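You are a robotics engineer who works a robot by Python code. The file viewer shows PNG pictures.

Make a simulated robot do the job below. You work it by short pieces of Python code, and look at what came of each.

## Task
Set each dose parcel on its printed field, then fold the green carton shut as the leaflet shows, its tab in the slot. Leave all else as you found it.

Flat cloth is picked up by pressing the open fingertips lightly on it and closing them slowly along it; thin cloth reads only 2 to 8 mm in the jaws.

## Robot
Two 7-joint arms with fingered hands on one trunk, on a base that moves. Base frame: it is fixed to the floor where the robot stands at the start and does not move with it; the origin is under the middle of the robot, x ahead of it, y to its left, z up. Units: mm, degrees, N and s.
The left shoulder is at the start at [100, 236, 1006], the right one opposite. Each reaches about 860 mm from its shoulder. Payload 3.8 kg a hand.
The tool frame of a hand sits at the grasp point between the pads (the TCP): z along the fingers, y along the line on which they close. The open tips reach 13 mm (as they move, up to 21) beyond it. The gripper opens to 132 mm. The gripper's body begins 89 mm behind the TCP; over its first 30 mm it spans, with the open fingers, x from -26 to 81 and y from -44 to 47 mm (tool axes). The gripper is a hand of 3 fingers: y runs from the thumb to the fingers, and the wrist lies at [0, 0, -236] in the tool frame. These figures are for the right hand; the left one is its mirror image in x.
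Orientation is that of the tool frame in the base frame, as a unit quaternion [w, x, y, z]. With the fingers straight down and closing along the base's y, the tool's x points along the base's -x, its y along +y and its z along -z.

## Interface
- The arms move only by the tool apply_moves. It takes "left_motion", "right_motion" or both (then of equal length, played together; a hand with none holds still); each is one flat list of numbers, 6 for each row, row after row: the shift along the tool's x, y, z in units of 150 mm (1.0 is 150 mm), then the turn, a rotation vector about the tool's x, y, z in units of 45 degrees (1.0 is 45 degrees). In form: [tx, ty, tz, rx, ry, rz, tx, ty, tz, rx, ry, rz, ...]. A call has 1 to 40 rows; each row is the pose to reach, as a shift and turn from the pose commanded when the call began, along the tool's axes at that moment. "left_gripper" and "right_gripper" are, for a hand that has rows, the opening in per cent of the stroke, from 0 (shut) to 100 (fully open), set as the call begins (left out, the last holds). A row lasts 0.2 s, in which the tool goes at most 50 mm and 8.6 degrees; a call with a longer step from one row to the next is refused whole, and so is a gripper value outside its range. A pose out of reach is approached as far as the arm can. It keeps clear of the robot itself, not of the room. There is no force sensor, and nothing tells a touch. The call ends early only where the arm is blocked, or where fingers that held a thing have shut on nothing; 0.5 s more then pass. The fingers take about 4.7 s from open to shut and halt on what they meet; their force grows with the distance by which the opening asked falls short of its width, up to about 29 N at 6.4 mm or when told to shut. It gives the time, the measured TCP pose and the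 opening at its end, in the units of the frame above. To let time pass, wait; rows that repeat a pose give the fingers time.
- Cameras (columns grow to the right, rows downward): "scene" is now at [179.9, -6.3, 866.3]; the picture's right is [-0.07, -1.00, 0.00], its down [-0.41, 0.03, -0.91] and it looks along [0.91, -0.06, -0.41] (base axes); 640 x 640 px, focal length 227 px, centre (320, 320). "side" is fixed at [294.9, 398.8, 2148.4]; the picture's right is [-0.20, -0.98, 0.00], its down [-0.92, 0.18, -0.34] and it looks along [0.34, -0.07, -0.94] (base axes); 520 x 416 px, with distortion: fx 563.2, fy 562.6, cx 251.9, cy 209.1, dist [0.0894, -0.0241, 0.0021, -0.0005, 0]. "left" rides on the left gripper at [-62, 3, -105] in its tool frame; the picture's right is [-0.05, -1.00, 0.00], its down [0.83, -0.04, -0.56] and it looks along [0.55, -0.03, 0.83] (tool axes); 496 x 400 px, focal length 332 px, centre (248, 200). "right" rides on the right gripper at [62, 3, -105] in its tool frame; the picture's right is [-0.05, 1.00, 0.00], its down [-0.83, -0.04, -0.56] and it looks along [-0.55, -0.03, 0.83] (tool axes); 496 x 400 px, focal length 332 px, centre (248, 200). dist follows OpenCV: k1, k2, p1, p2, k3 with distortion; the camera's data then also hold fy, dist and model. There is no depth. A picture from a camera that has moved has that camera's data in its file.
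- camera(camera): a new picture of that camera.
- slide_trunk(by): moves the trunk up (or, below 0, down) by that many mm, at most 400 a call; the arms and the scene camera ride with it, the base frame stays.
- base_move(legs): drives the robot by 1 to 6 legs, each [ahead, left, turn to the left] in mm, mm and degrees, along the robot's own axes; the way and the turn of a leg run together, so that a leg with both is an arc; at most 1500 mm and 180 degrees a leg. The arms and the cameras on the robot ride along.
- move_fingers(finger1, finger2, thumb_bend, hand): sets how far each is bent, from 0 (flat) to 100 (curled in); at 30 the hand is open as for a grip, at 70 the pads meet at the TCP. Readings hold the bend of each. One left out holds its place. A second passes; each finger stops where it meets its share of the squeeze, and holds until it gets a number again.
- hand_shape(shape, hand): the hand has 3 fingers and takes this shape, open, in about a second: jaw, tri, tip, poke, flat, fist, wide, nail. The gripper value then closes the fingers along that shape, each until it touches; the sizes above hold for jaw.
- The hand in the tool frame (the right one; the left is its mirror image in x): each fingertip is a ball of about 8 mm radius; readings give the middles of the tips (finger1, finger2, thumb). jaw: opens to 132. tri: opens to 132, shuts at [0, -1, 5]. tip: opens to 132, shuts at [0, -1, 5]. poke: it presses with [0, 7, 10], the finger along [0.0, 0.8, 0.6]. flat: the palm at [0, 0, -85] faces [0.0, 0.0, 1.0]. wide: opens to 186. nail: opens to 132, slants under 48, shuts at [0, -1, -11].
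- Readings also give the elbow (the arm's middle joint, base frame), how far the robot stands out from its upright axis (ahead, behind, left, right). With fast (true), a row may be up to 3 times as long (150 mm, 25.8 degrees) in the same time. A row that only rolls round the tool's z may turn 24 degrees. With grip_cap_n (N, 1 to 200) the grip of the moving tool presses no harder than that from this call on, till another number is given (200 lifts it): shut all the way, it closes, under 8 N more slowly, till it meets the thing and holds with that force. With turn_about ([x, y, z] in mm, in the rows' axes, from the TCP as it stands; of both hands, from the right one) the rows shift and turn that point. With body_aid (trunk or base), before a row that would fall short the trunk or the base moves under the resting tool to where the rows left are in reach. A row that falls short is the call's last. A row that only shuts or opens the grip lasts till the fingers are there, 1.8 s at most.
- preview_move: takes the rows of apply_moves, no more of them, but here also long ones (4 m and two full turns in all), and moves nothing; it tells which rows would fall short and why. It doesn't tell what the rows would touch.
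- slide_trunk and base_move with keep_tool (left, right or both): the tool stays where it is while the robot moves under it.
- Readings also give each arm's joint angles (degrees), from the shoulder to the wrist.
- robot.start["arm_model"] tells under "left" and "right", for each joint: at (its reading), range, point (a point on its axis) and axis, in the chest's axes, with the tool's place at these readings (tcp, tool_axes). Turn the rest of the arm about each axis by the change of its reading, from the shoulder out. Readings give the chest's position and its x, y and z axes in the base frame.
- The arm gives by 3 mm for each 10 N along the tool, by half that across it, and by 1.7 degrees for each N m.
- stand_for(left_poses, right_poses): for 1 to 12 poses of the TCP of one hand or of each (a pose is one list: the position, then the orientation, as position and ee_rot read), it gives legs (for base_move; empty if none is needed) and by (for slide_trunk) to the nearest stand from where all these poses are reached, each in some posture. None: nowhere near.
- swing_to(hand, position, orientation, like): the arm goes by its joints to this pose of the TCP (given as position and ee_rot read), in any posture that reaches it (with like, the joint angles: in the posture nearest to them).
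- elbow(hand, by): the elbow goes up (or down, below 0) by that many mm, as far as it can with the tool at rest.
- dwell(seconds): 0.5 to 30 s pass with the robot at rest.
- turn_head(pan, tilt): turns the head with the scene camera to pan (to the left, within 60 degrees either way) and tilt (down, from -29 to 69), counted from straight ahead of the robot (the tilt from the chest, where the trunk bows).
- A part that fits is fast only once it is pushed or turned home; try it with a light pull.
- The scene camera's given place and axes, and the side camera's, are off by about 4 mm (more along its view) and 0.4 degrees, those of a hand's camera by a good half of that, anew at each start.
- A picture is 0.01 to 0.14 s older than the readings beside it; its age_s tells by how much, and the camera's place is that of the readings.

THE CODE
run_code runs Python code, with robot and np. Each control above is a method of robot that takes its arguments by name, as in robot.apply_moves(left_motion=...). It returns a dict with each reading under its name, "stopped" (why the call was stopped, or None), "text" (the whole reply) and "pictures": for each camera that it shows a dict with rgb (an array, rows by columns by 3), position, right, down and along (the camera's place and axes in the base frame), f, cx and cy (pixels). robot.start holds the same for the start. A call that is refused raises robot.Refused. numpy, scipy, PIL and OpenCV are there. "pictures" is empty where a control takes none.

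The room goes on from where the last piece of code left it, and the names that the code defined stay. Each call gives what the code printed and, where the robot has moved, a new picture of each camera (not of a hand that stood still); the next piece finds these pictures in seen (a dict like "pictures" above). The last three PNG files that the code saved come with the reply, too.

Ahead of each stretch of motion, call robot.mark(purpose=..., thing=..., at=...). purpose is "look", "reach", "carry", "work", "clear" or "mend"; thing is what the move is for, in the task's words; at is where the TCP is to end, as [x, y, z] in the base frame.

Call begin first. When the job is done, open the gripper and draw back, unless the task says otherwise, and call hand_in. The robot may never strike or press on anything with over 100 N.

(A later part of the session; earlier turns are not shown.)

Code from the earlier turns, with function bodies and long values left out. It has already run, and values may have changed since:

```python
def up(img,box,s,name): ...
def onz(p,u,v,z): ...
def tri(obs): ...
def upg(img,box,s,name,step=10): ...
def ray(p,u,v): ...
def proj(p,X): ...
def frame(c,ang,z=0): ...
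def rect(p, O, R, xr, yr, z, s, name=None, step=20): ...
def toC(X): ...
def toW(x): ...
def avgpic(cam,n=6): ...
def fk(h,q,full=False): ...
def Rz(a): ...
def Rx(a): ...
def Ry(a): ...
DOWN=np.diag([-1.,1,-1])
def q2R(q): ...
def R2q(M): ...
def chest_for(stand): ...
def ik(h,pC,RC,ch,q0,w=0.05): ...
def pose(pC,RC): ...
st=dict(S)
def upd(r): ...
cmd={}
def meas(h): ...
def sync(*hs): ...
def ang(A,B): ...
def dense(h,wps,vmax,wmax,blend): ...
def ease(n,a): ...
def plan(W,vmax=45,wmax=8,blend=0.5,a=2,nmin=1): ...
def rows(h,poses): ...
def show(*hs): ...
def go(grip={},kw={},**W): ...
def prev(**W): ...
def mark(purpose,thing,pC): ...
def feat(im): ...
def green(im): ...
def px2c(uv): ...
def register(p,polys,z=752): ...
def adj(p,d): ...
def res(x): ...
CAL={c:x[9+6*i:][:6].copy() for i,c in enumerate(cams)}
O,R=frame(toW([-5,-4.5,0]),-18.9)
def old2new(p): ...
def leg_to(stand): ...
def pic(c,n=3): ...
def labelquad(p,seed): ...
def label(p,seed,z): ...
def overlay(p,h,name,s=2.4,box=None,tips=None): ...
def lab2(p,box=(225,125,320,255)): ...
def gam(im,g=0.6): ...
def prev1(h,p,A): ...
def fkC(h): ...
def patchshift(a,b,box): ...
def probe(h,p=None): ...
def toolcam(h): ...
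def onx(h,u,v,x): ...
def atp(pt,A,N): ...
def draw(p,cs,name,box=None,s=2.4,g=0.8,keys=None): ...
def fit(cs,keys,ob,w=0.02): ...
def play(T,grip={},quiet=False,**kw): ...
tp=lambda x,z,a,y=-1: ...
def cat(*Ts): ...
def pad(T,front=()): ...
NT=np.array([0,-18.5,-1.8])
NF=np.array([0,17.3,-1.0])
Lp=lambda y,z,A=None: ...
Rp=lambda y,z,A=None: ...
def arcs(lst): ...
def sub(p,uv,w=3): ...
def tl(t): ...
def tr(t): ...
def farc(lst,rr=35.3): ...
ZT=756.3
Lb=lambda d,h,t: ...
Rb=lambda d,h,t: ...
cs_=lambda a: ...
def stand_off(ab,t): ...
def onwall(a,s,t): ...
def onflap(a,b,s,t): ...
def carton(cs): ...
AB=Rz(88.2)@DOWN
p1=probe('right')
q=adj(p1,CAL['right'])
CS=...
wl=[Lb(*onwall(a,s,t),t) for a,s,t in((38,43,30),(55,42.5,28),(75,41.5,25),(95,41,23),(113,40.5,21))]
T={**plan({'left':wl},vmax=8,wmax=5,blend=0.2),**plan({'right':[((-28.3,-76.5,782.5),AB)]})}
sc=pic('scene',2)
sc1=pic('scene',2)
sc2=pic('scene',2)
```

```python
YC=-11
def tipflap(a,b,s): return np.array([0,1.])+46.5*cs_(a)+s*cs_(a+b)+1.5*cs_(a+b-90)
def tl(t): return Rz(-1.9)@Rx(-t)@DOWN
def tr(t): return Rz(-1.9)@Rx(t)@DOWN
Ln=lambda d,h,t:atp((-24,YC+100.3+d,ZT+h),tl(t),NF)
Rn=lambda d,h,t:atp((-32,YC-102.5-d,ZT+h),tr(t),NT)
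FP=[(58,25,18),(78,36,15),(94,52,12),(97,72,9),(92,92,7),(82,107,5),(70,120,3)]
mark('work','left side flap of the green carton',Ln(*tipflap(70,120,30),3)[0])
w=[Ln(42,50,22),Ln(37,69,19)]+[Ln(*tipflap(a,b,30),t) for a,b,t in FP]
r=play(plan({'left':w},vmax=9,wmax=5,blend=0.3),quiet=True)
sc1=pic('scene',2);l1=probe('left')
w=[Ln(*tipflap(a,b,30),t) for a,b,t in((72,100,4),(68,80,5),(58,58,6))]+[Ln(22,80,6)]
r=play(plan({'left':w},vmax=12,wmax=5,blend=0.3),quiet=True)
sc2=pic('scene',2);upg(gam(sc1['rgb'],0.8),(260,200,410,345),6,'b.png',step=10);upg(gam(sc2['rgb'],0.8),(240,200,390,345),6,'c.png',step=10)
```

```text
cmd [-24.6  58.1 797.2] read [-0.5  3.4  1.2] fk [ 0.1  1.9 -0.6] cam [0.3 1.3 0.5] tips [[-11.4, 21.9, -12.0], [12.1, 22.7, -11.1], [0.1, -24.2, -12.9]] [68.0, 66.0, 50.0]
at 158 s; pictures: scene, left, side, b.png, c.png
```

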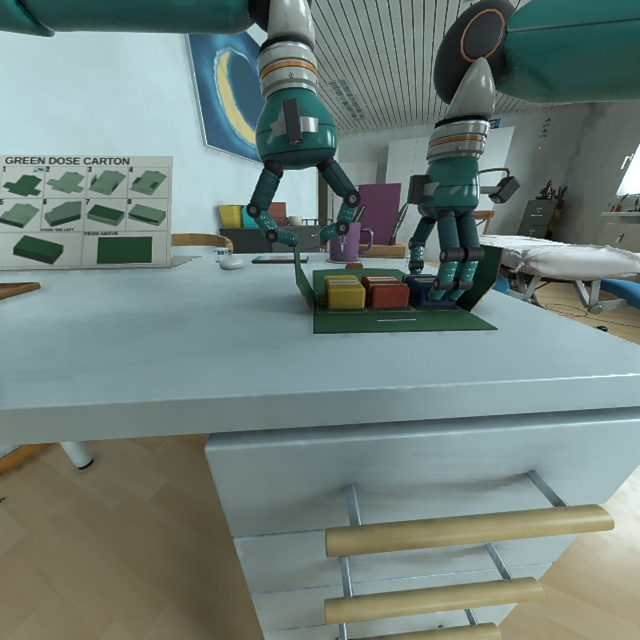

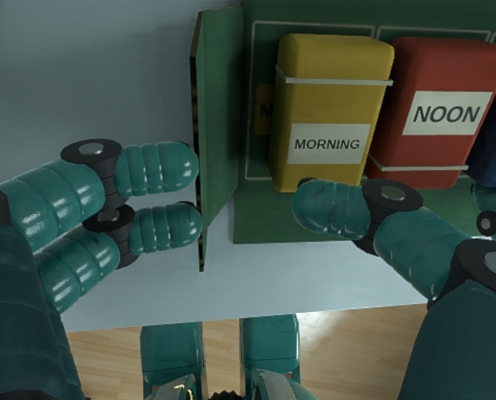

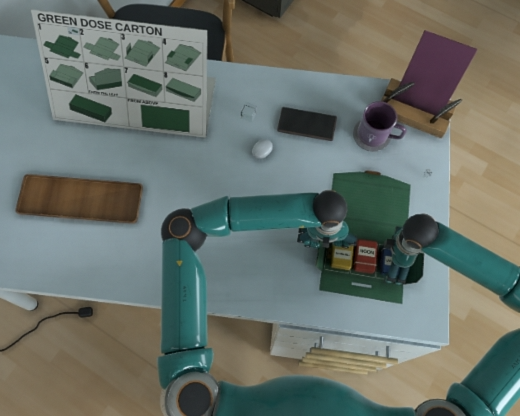

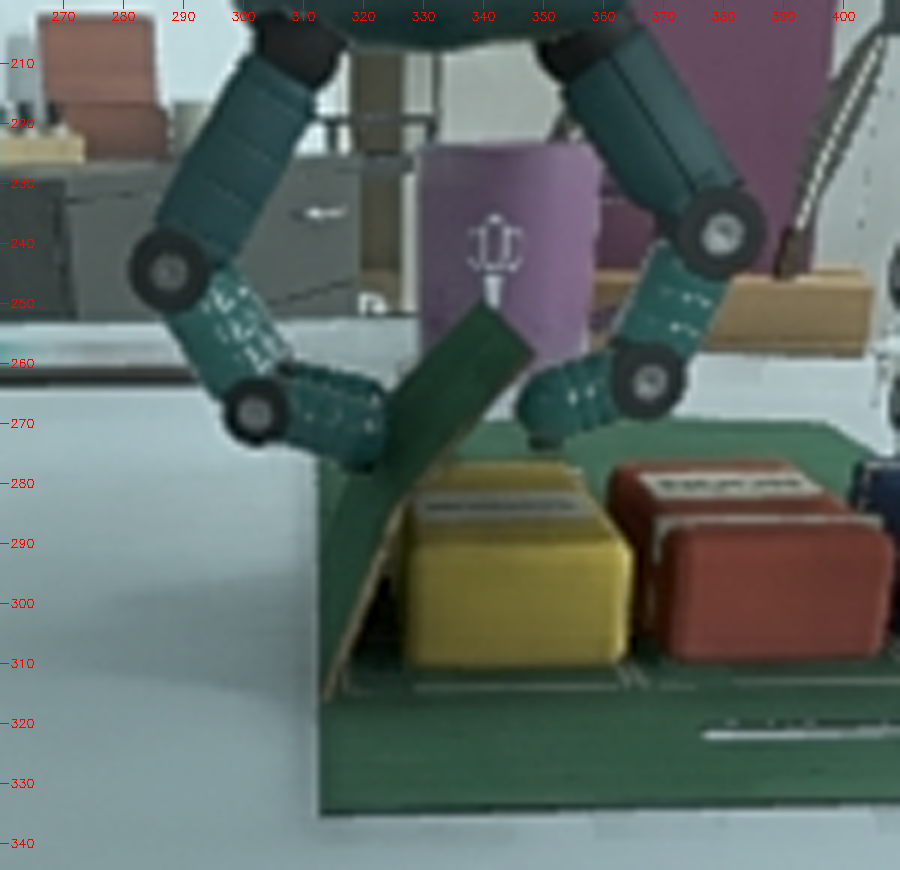

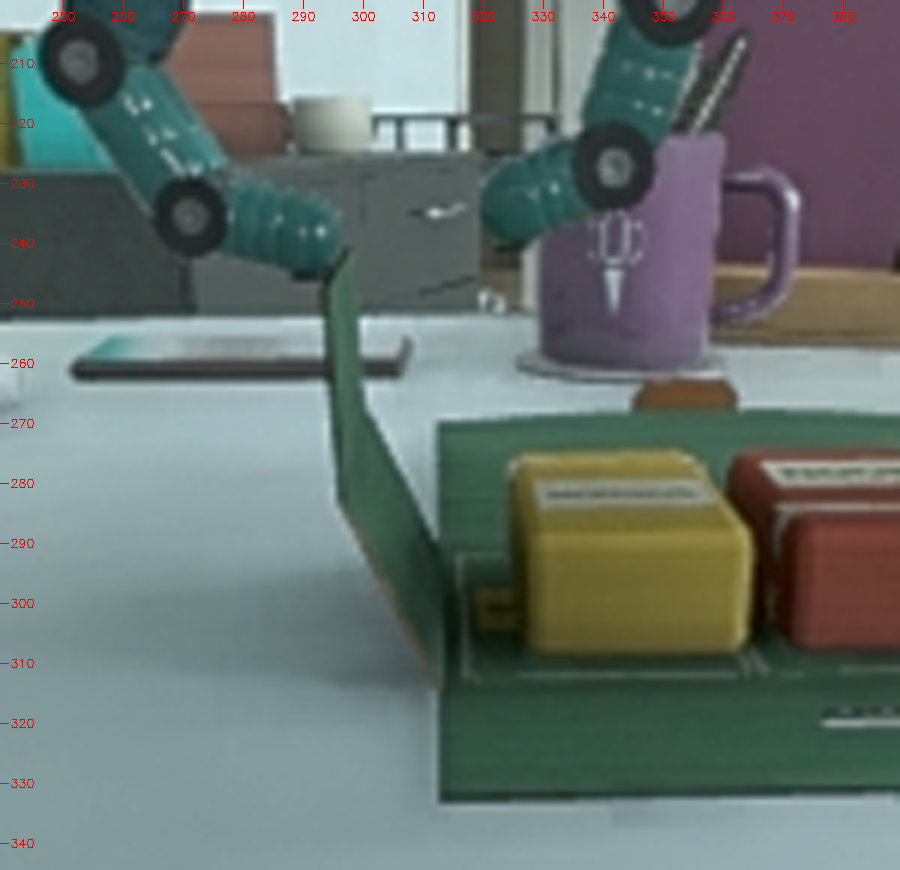

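```python
print(st['chest position']);CH0=np.array(st['chest position'])
AY=Rz(88.1)@DOWN;TB=np.array([0,-53.8,4.5])
def ballflap(a,b,s): return np.array([0,1.])+46.5*cs_(a)+s*cs_(a+b)+9.5*cs_(a+b-90)
Lt=lambda d,h:atp((-22,YC+100.3+d,ZT+h),AY,TB)
mark('mend','left side flap of the green carton',Lt(*ballflap(72,118,21))[0])
r=go(left=[Ln(30,105,3),Lt(42,100),Lt(40,76)],grip={'left':68},vmax=20,wmax=7,blend=0.3)
l1=probe('left');sc=pic('scene',2);upg(gam(sc['rgb'],0.8),(240,200,390,345),6,'c.png',step=10)
```

```text
[231.8, 294.4, 1006.9]
left pos [-76.2 133.3 839.1] err [-0.5  2.2  2.3] ang 0.2 gap 86.8 q [126.1, 49.0, -75.7, 110.0, -79.5, 89.5, 86.9]
  cmd [-75.8 131.1 836.8] read [-0.5  2.2  2.3] fk [1.  2.2 1.7] cam [-0.6  1.1  1.1] tips [[-12.4, 51.8, 5.1], [11.9, 53.1, 4.8], [-0.4, -53.7, 3.9]] [43.0, 43.0, 44.0]
at 162 s; pictures: scene, left, side, c.png
```

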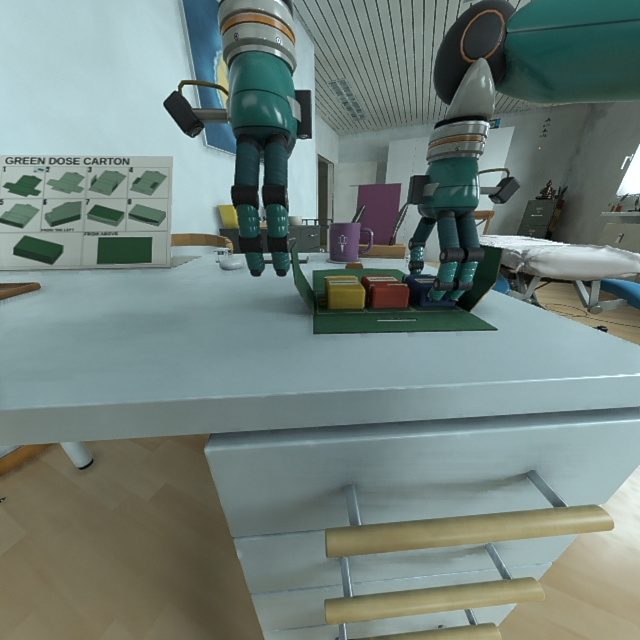

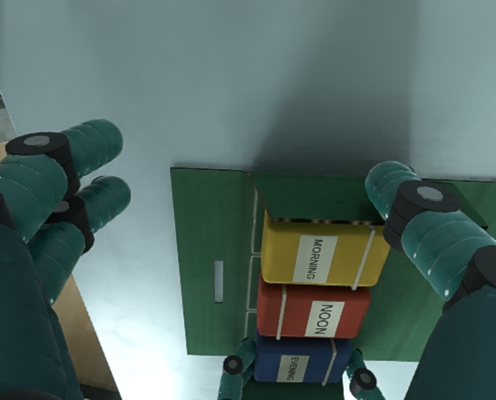

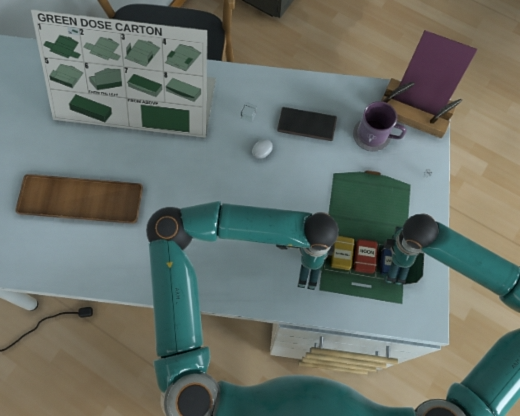

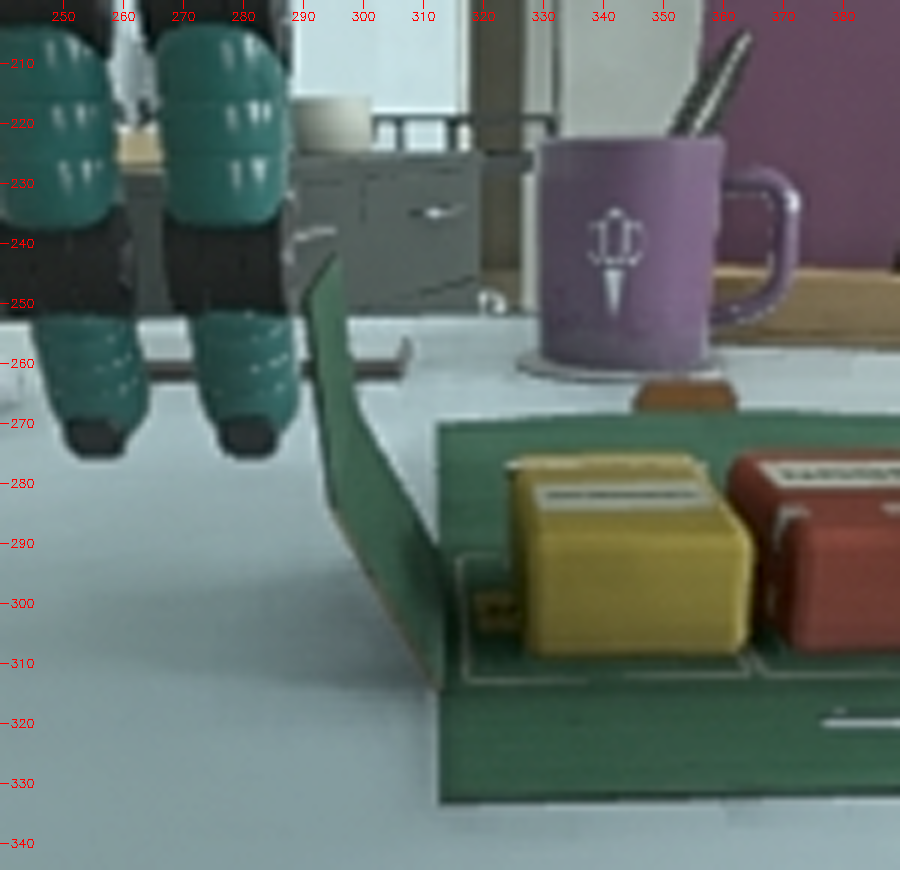

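```python
Lt=lambda d,h:atp((-22,YC+99.7+d,ZT-1.7+h),AY,TB)
FP=[(61,25,35),(80,34,31.5),(98,48,27.5),(100,62,25),(95,82,23),(85,102,22),(72,118,21.5)]
mark('work','left side flap of the green carton',Lt(*ballflap(72,118,21))[0])
r=play(plan({'left':[Lt(*ballflap(*f)) for f in FP[:4]]},vmax=9,blend=0.3),quiet=True)
l1=probe('left');sc=pic('scene',2);upg(gam(sc['rgb'],0.8),(260,200,410,345),6,'c.png',step=10)
CS.update(wl=100,fl=62);draw(adj(l1,CAL['left']),CS,'a.png',keys=['wl','fl','fw'])
```

```text
cmd [-75.8  61.6 822.7] read [-0.6  1.  -0.4] fk [1.4 1.2 1.3] cam [ 1.5  1.5 -0.1] tips [[-12.4, 51.8, 5.1], [11.9, 53.1, 4.8], [-0.4, -53.7, 3.9]] [43.0, 43.0, 43.0]
at 165 s; pictures: scene, left, side, c.png, a.png
```

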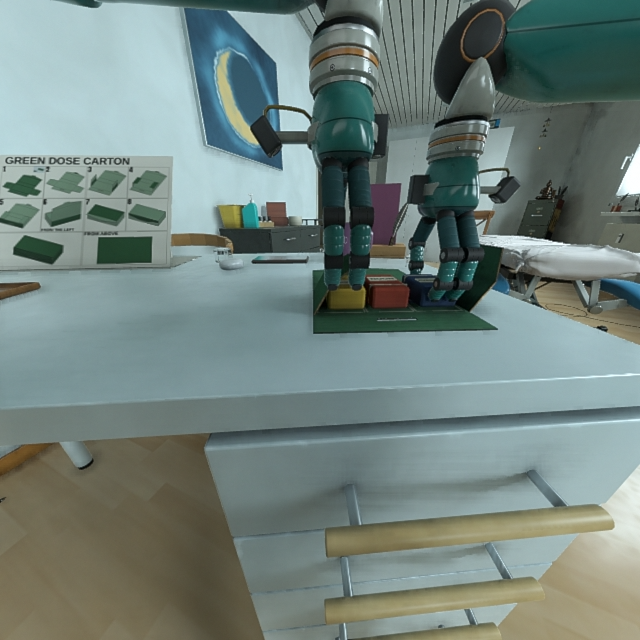

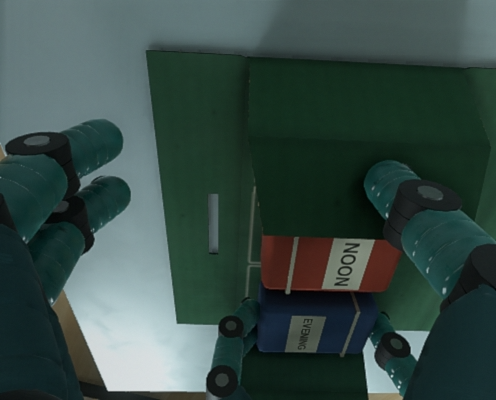

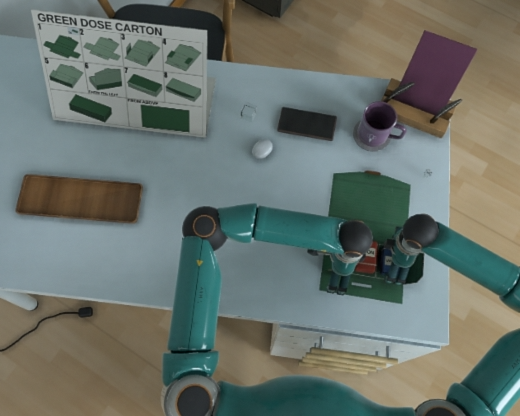

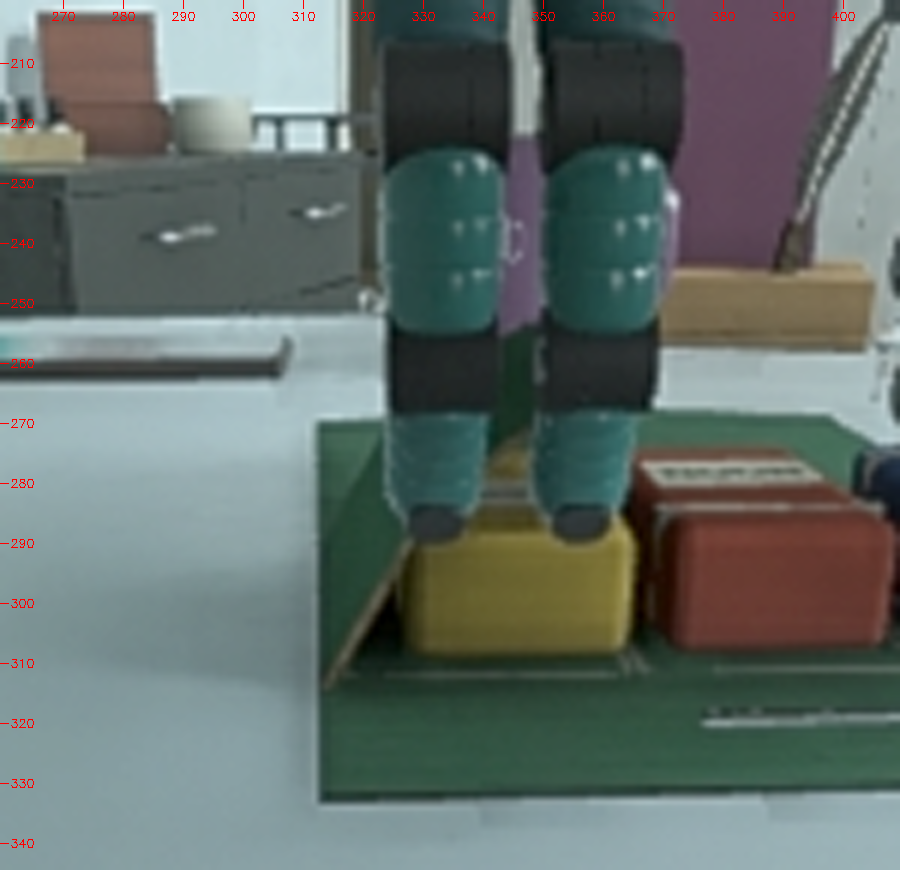

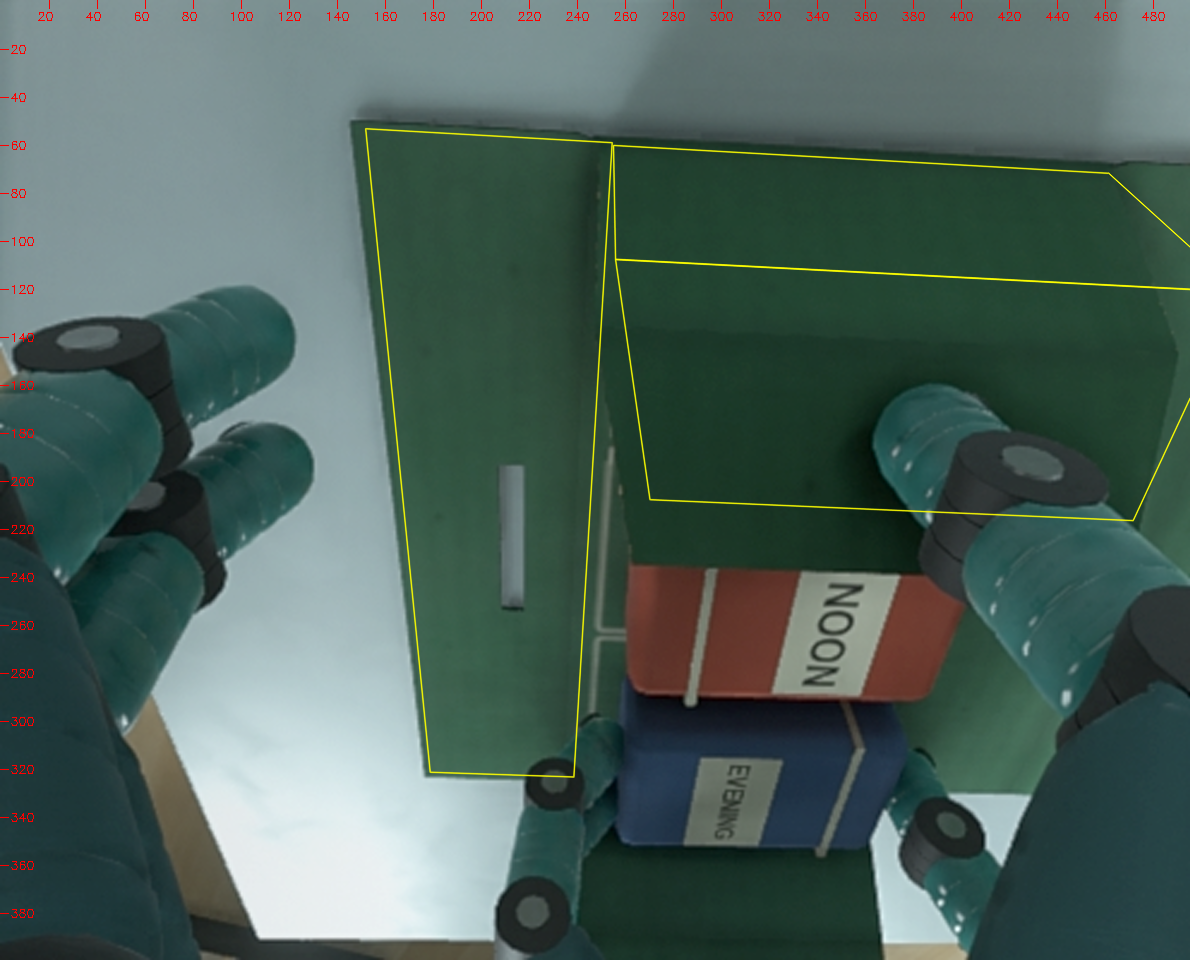

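```python
mark('mend','left side flap of the green carton',Lt(24,91)[0])
r=play(plan({'left':[Lt(-5,82),Lt(15,93),Lt(24,94)]},vmax=12,blend=0.4),quiet=True)
l1=probe('left');sc=pic('scene',2);upg(gam(sc['rgb'],0.8),(240,200,390,345),6,'c.png',step=10)
CS.update(wl=61,fl=25,x=-25.5,y=-9.7);draw(adj(l1,CAL['left']),CS,'a.png',keys=['wl','fl','fw'],g=0.6)
```

```text
cmd [-75.8 114.5 853.1] read [-1.9  1.3  0.8] fk [0.7 1.4 0.7] cam [ 0.9  0.9 -0.7] tips [[-12.4, 51.8, 5.1], [11.9, 53.1, 4.8], [0.2, -54.1, 5.7]] [43.0, 43.0, 43.0]
at 167 s; pictures: scene, left, side, c.png, a.png
```

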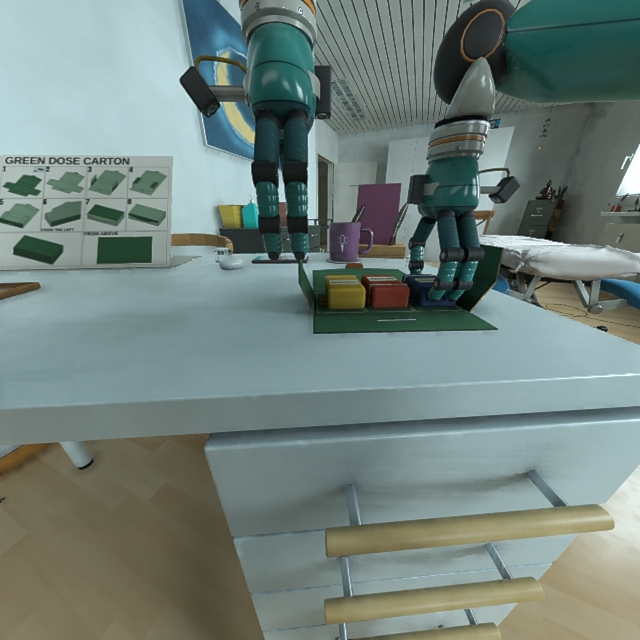

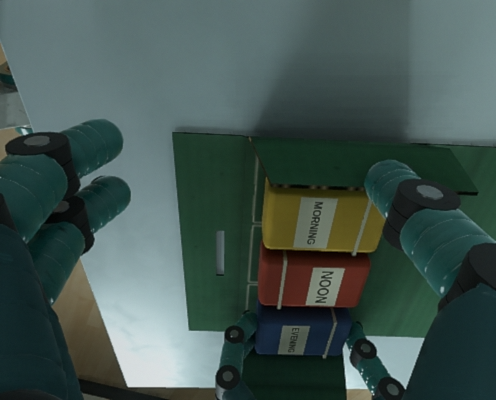

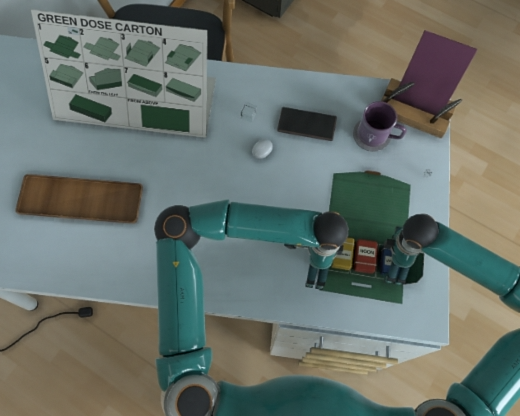

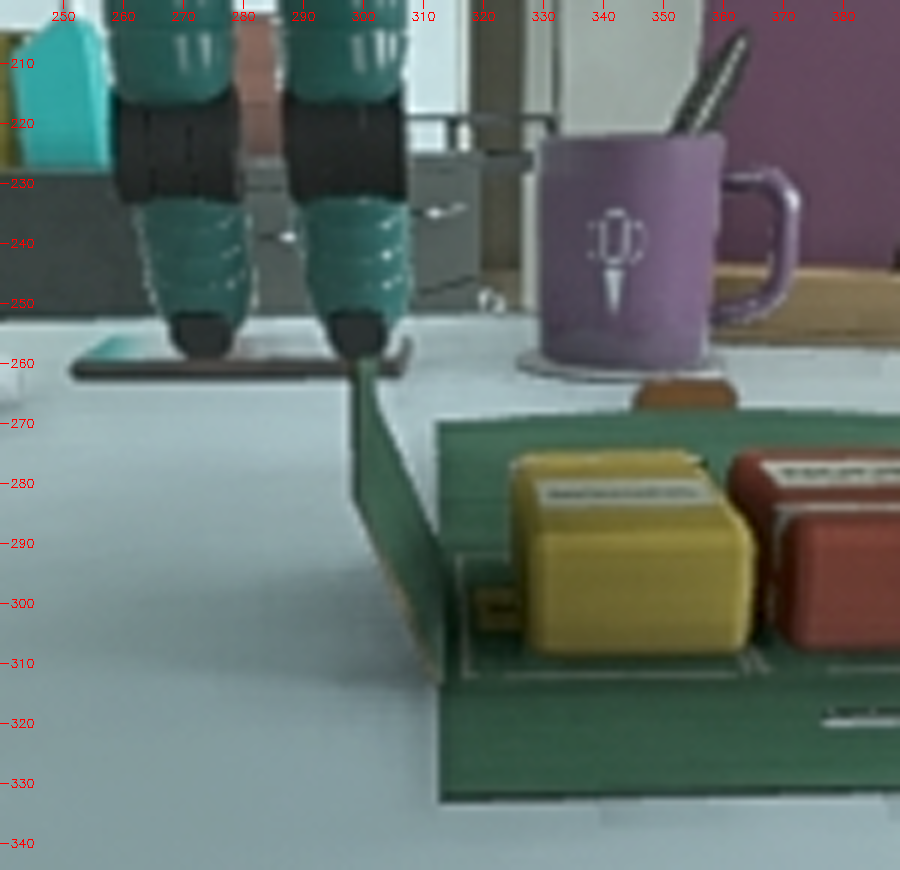

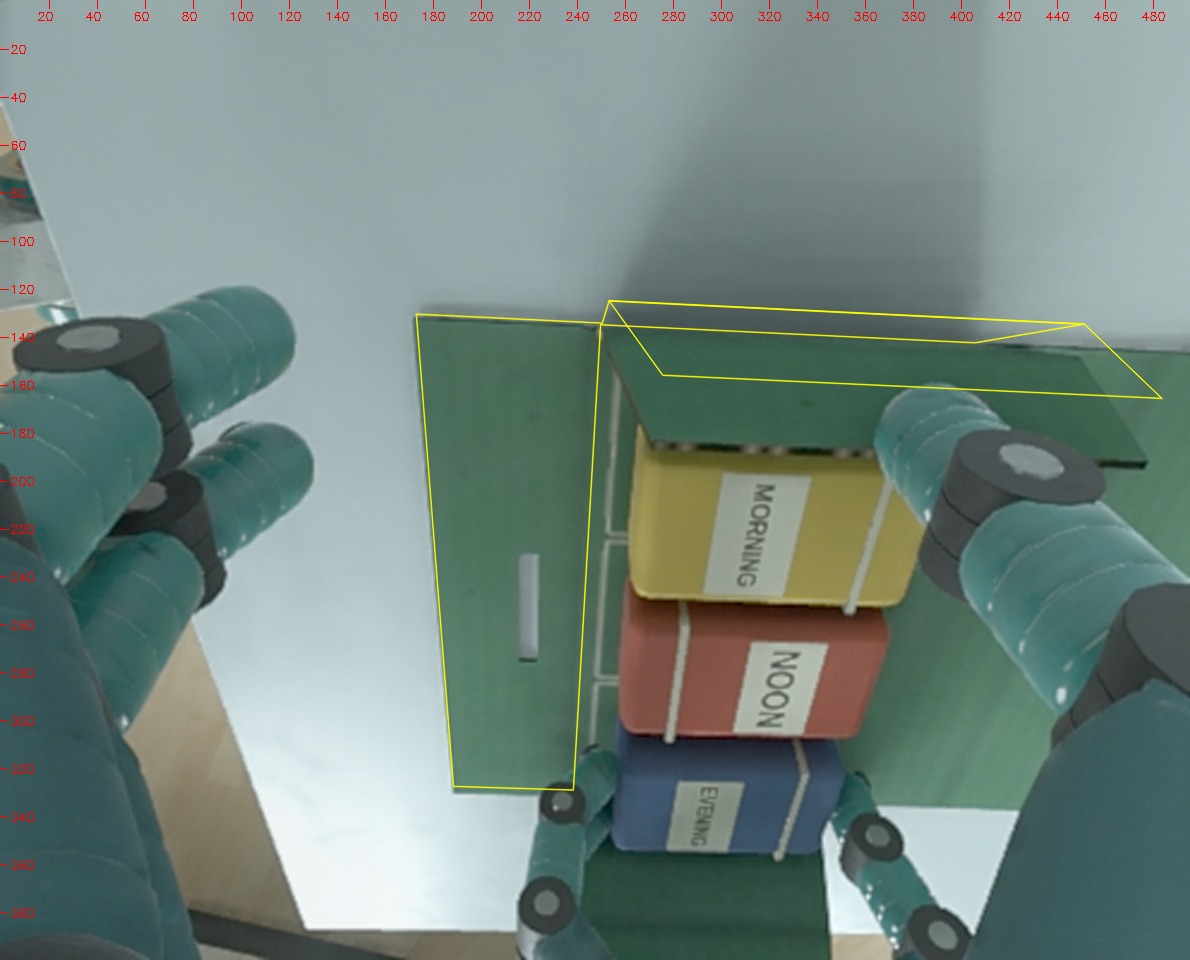

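```python
ql=adj(l1,CAL['left'])
CS=fit(dict(CS,wl=68),['wl','fl'],[(ql,'fl',1,(273,186)),(ql,'fl',2,(477,195)),(sc,'fl',0,(298.6,281.5))])
def tip(a,b): return np.array([0,1.])+46.5*cs_(a)+39.5*cs_(a+b)+0.75*cs_(a+b-90)
def ontip(a,b): return tip(a,b)+8.4*cs_(88)
EP=[(CS['wl'],CS['fl']),(66,42),(64,58),(63,75),(62,92)]
t0=ontip(*EP[0]);print(t0)
mark('work','left side flap of the green carton',Lt(*ontip(55,145))[0])
r=play(plan({'left':[Lt(t0[0]+1,t0[1]+2)]+[Lt(*ontip(*e)) for e in EP]},vmax=6,blend=0.2),quiet=True)
l1=probe('left');sc=pic('scene',2);upg(gam(sc['rgb'],0.8),(260,200,410,345),6,'c.png',step=10)
draw(adj(l1,CAL['left']),dict(CS,wl=62,fl=92),'a.png',keys=['wl','fl','fw'],g=0.6)
```

```text
{'x': -25.5, 'y': -9.7, 'yaw': -1.9, 'flap': 0, 'tab': 94.8, 'wr': 60.9, 'fr': 28.6, 'wl': 72.2, 'fl': 19.0, 'roll': 0} rms 0.76
[14.4 93.2]
  cmd [-75.8  77.4 827.5] read [-0.1  2.   1.5] fk [1.3 2.6 1.7] cam [-0.   3.   0.2] tips [[-12.4, 51.8, 5.1], [11.9, 53.1, 4.8], [-0.2, -54.8, 3.9]] [43.0, 43.0, 43.0]
at 169 s; pictures: scene, left, side, c.png, a.png
```

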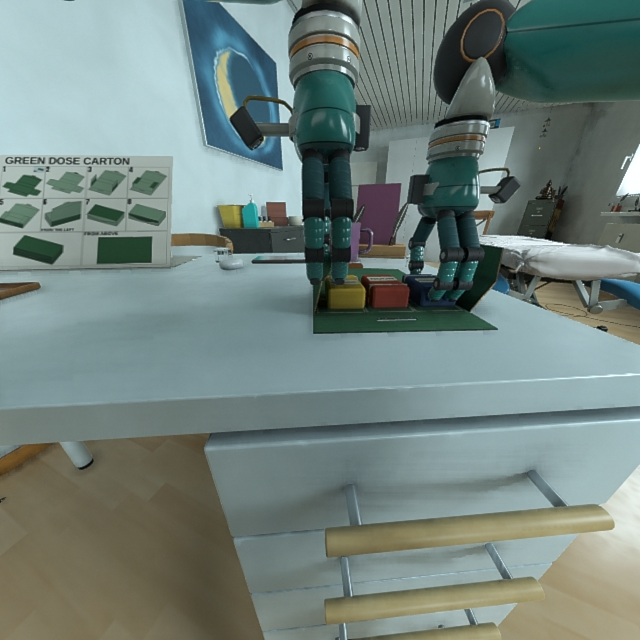

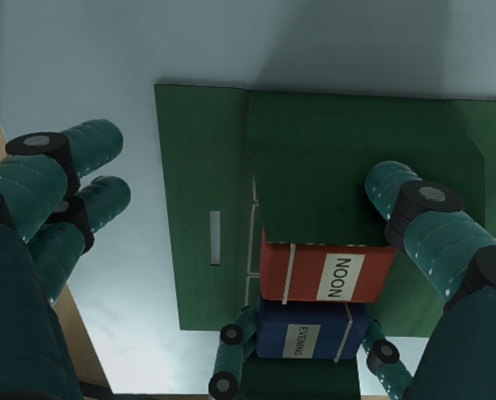

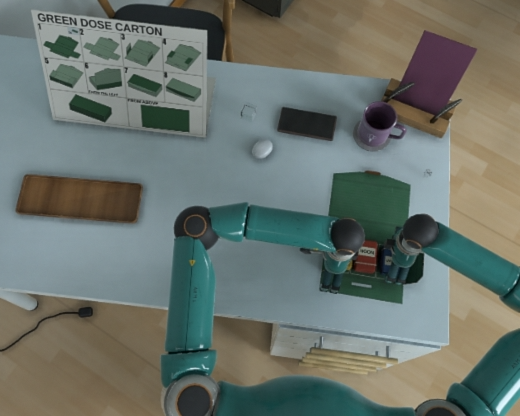

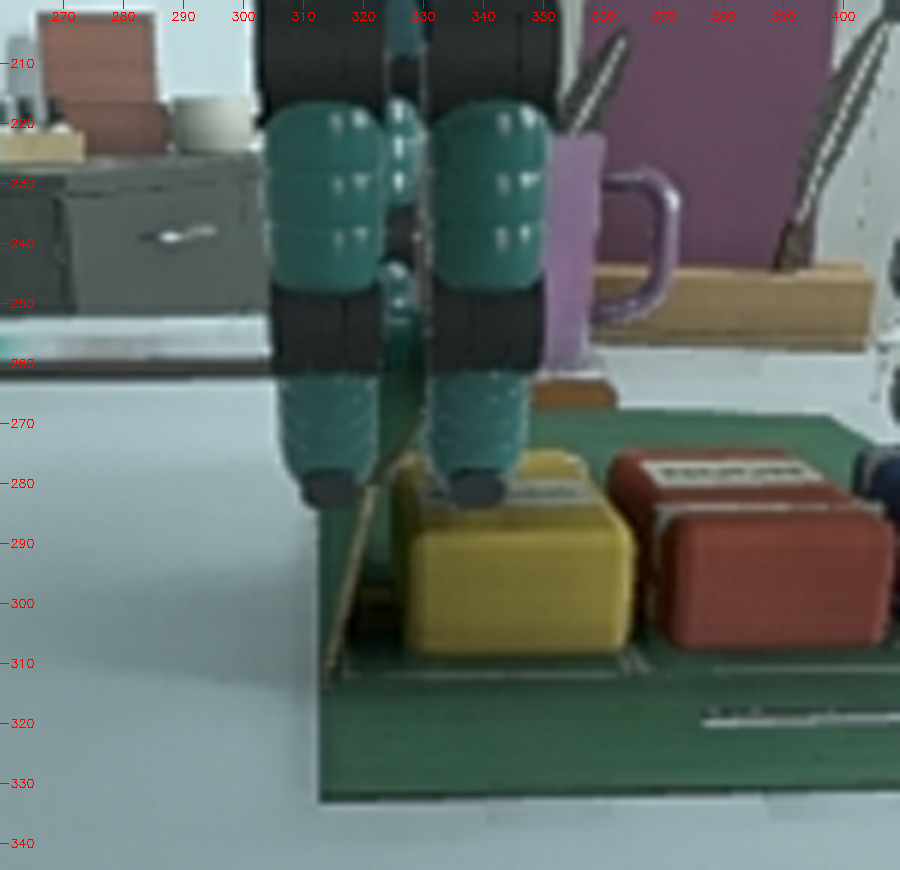

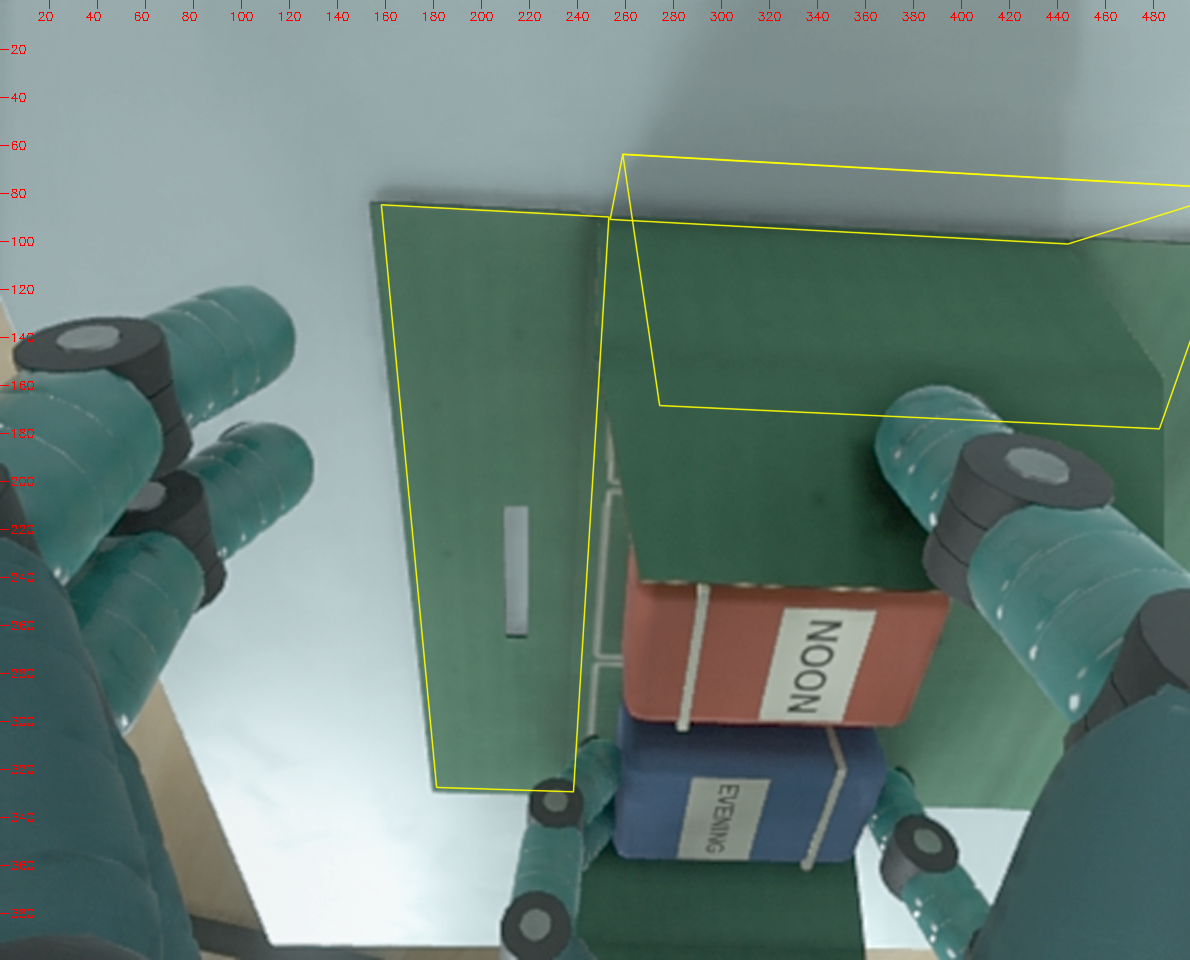

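```python
mark('mend','left side flap of the green carton',Lt(24,99)[0])
r=play(plan({'left':[Lt(5,92),Lt(18,101),Lt(24,100)]},vmax=12,blend=0.4),quiet=True)
l1=probe('left');sc=pic('scene',2);upg(gam(sc['rgb'],0.8),(240,200,390,345),6,'c.png',step=10)
CS.update(wl=61,fl=25);draw(adj(l1,CAL['left']),CS,'a.png',keys=['wl','fl','fw'],g=0.6,box=(230,90,496,260),s=4.5)
```

```text
cmd [-75.8 114.5 859.1] read [0.6 3.4 1.9] fk [1.9 3.1 0.7] cam [ 2.1  3.2 -1. ] tips [[-12.4, 51.8, 5.1], [11.9, 53.1, 4.8], [-0.4, -54.2, 5.1]] [43.0, 43.0, 43.0]
at 171 s; pictures: scene, left, side, c.png, a.png
```

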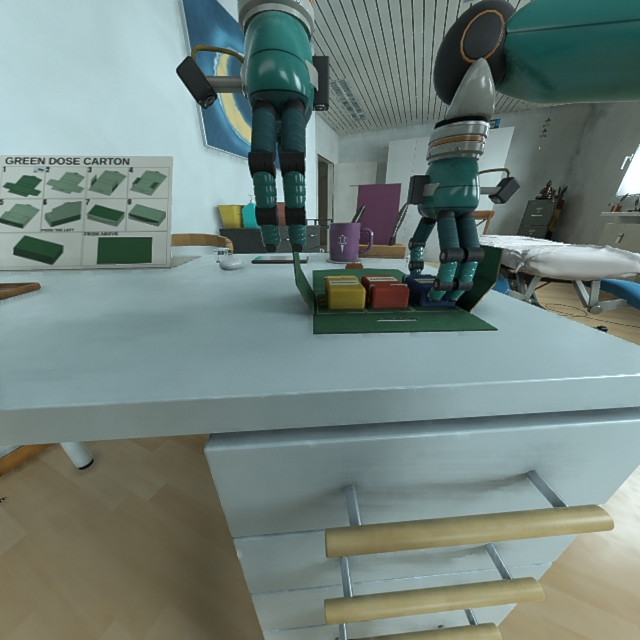

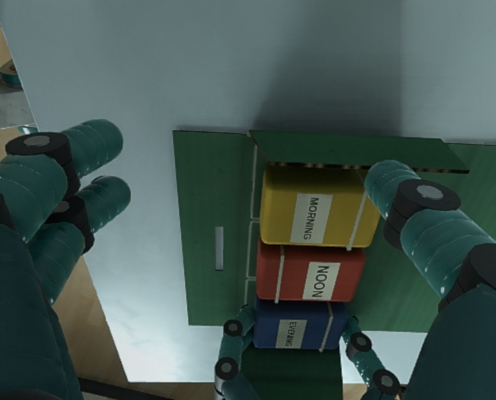

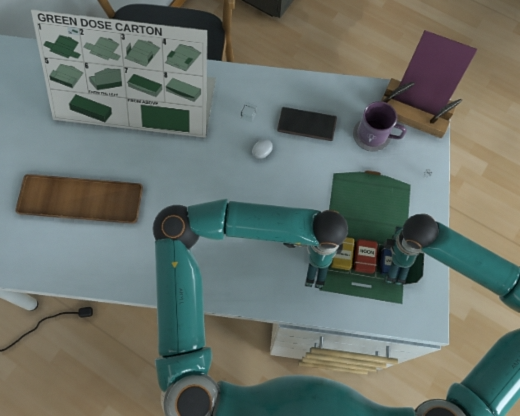

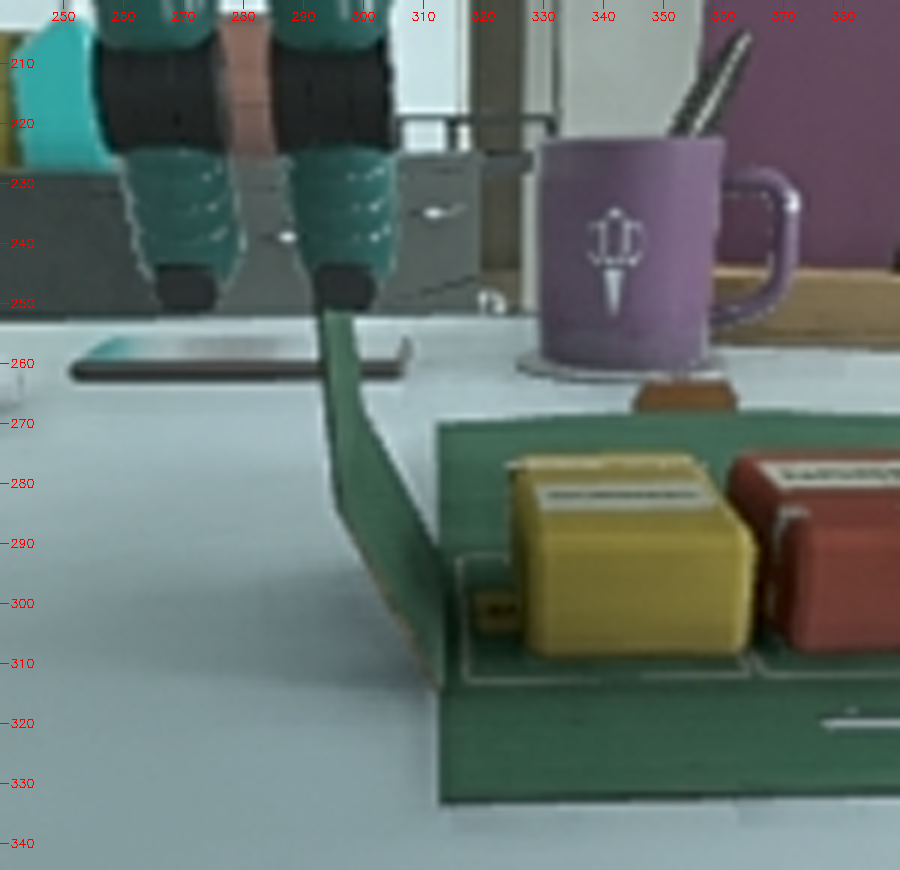

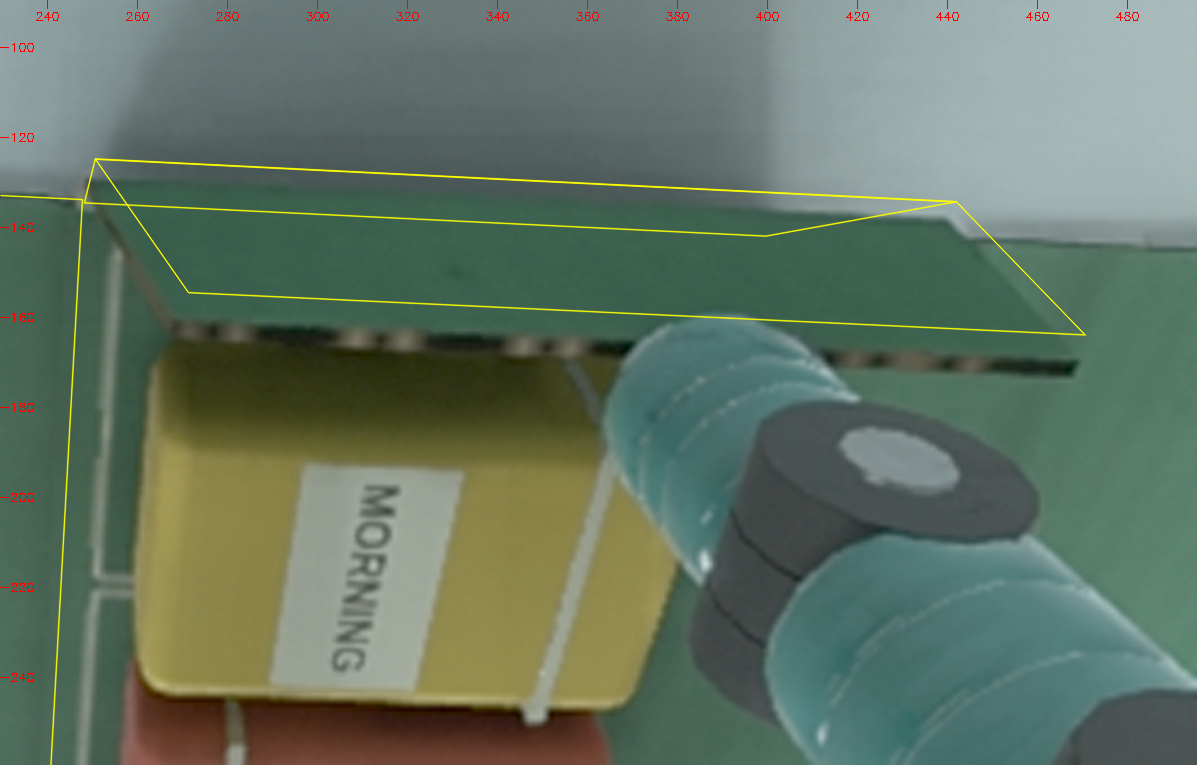

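```python
def onzt(h,u,v,z):
    o,d=ray(toolcam(h),u,v);return o+d*(z-o[2])/d[2]
b=onzt('left',387,182,4.5);e=onzt('left',365,167,4.5+98.8-82.3);print(b,e,'edge is inward of the thumb by',e[0]-b[0],tip(64,24))
de=24-(e[0]-b[0]);off=de-tip(64,24)[0];print(off)
def ontip(a,b): return tip(a,b)+np.array([off,9.2])
mark('work','left side flap of the green carton',Lt(*ontip(55,145))[0])
r=play(plan({'left':[Lt(de,94)]+[Lt(*ontip(*e)) for e in((64,24),(59,36),(57,48),(57,62))]},vmax=4,blend=0.15),quiet=True)
l1=probe('left');sc=pic('scene',2);upg(gam(sc['rgb'],0.8),(260,200,410,345),6,'c.png',step=10)
draw(adj(l1,CAL['left']),dict(CS,wl=57,fl=62),'a.png',keys=['wl','fl','fw'],g=0.6)
```

```text
[  0.3 -53.9   4.5] [  2.8 -50.9  21. ] edge is inward of the thumb by 2.4974192279182716 [22.5 82.2]
-1.0097507936234855
  cmd [-75.8  96.3 843.2] read [ 0.3  0.7 -0. ] fk [1.6 2.1 0. ] cam [ 0.7  1.3 -0.9] tips [[-12.4, 51.8, 5.1], [11.9, 53.1, 4.8], [0.2, -52.4, 3.9]] [43.0, 43.0, 43.0]
at 173 s; pictures: scene, left, side, c.png, a.png
```

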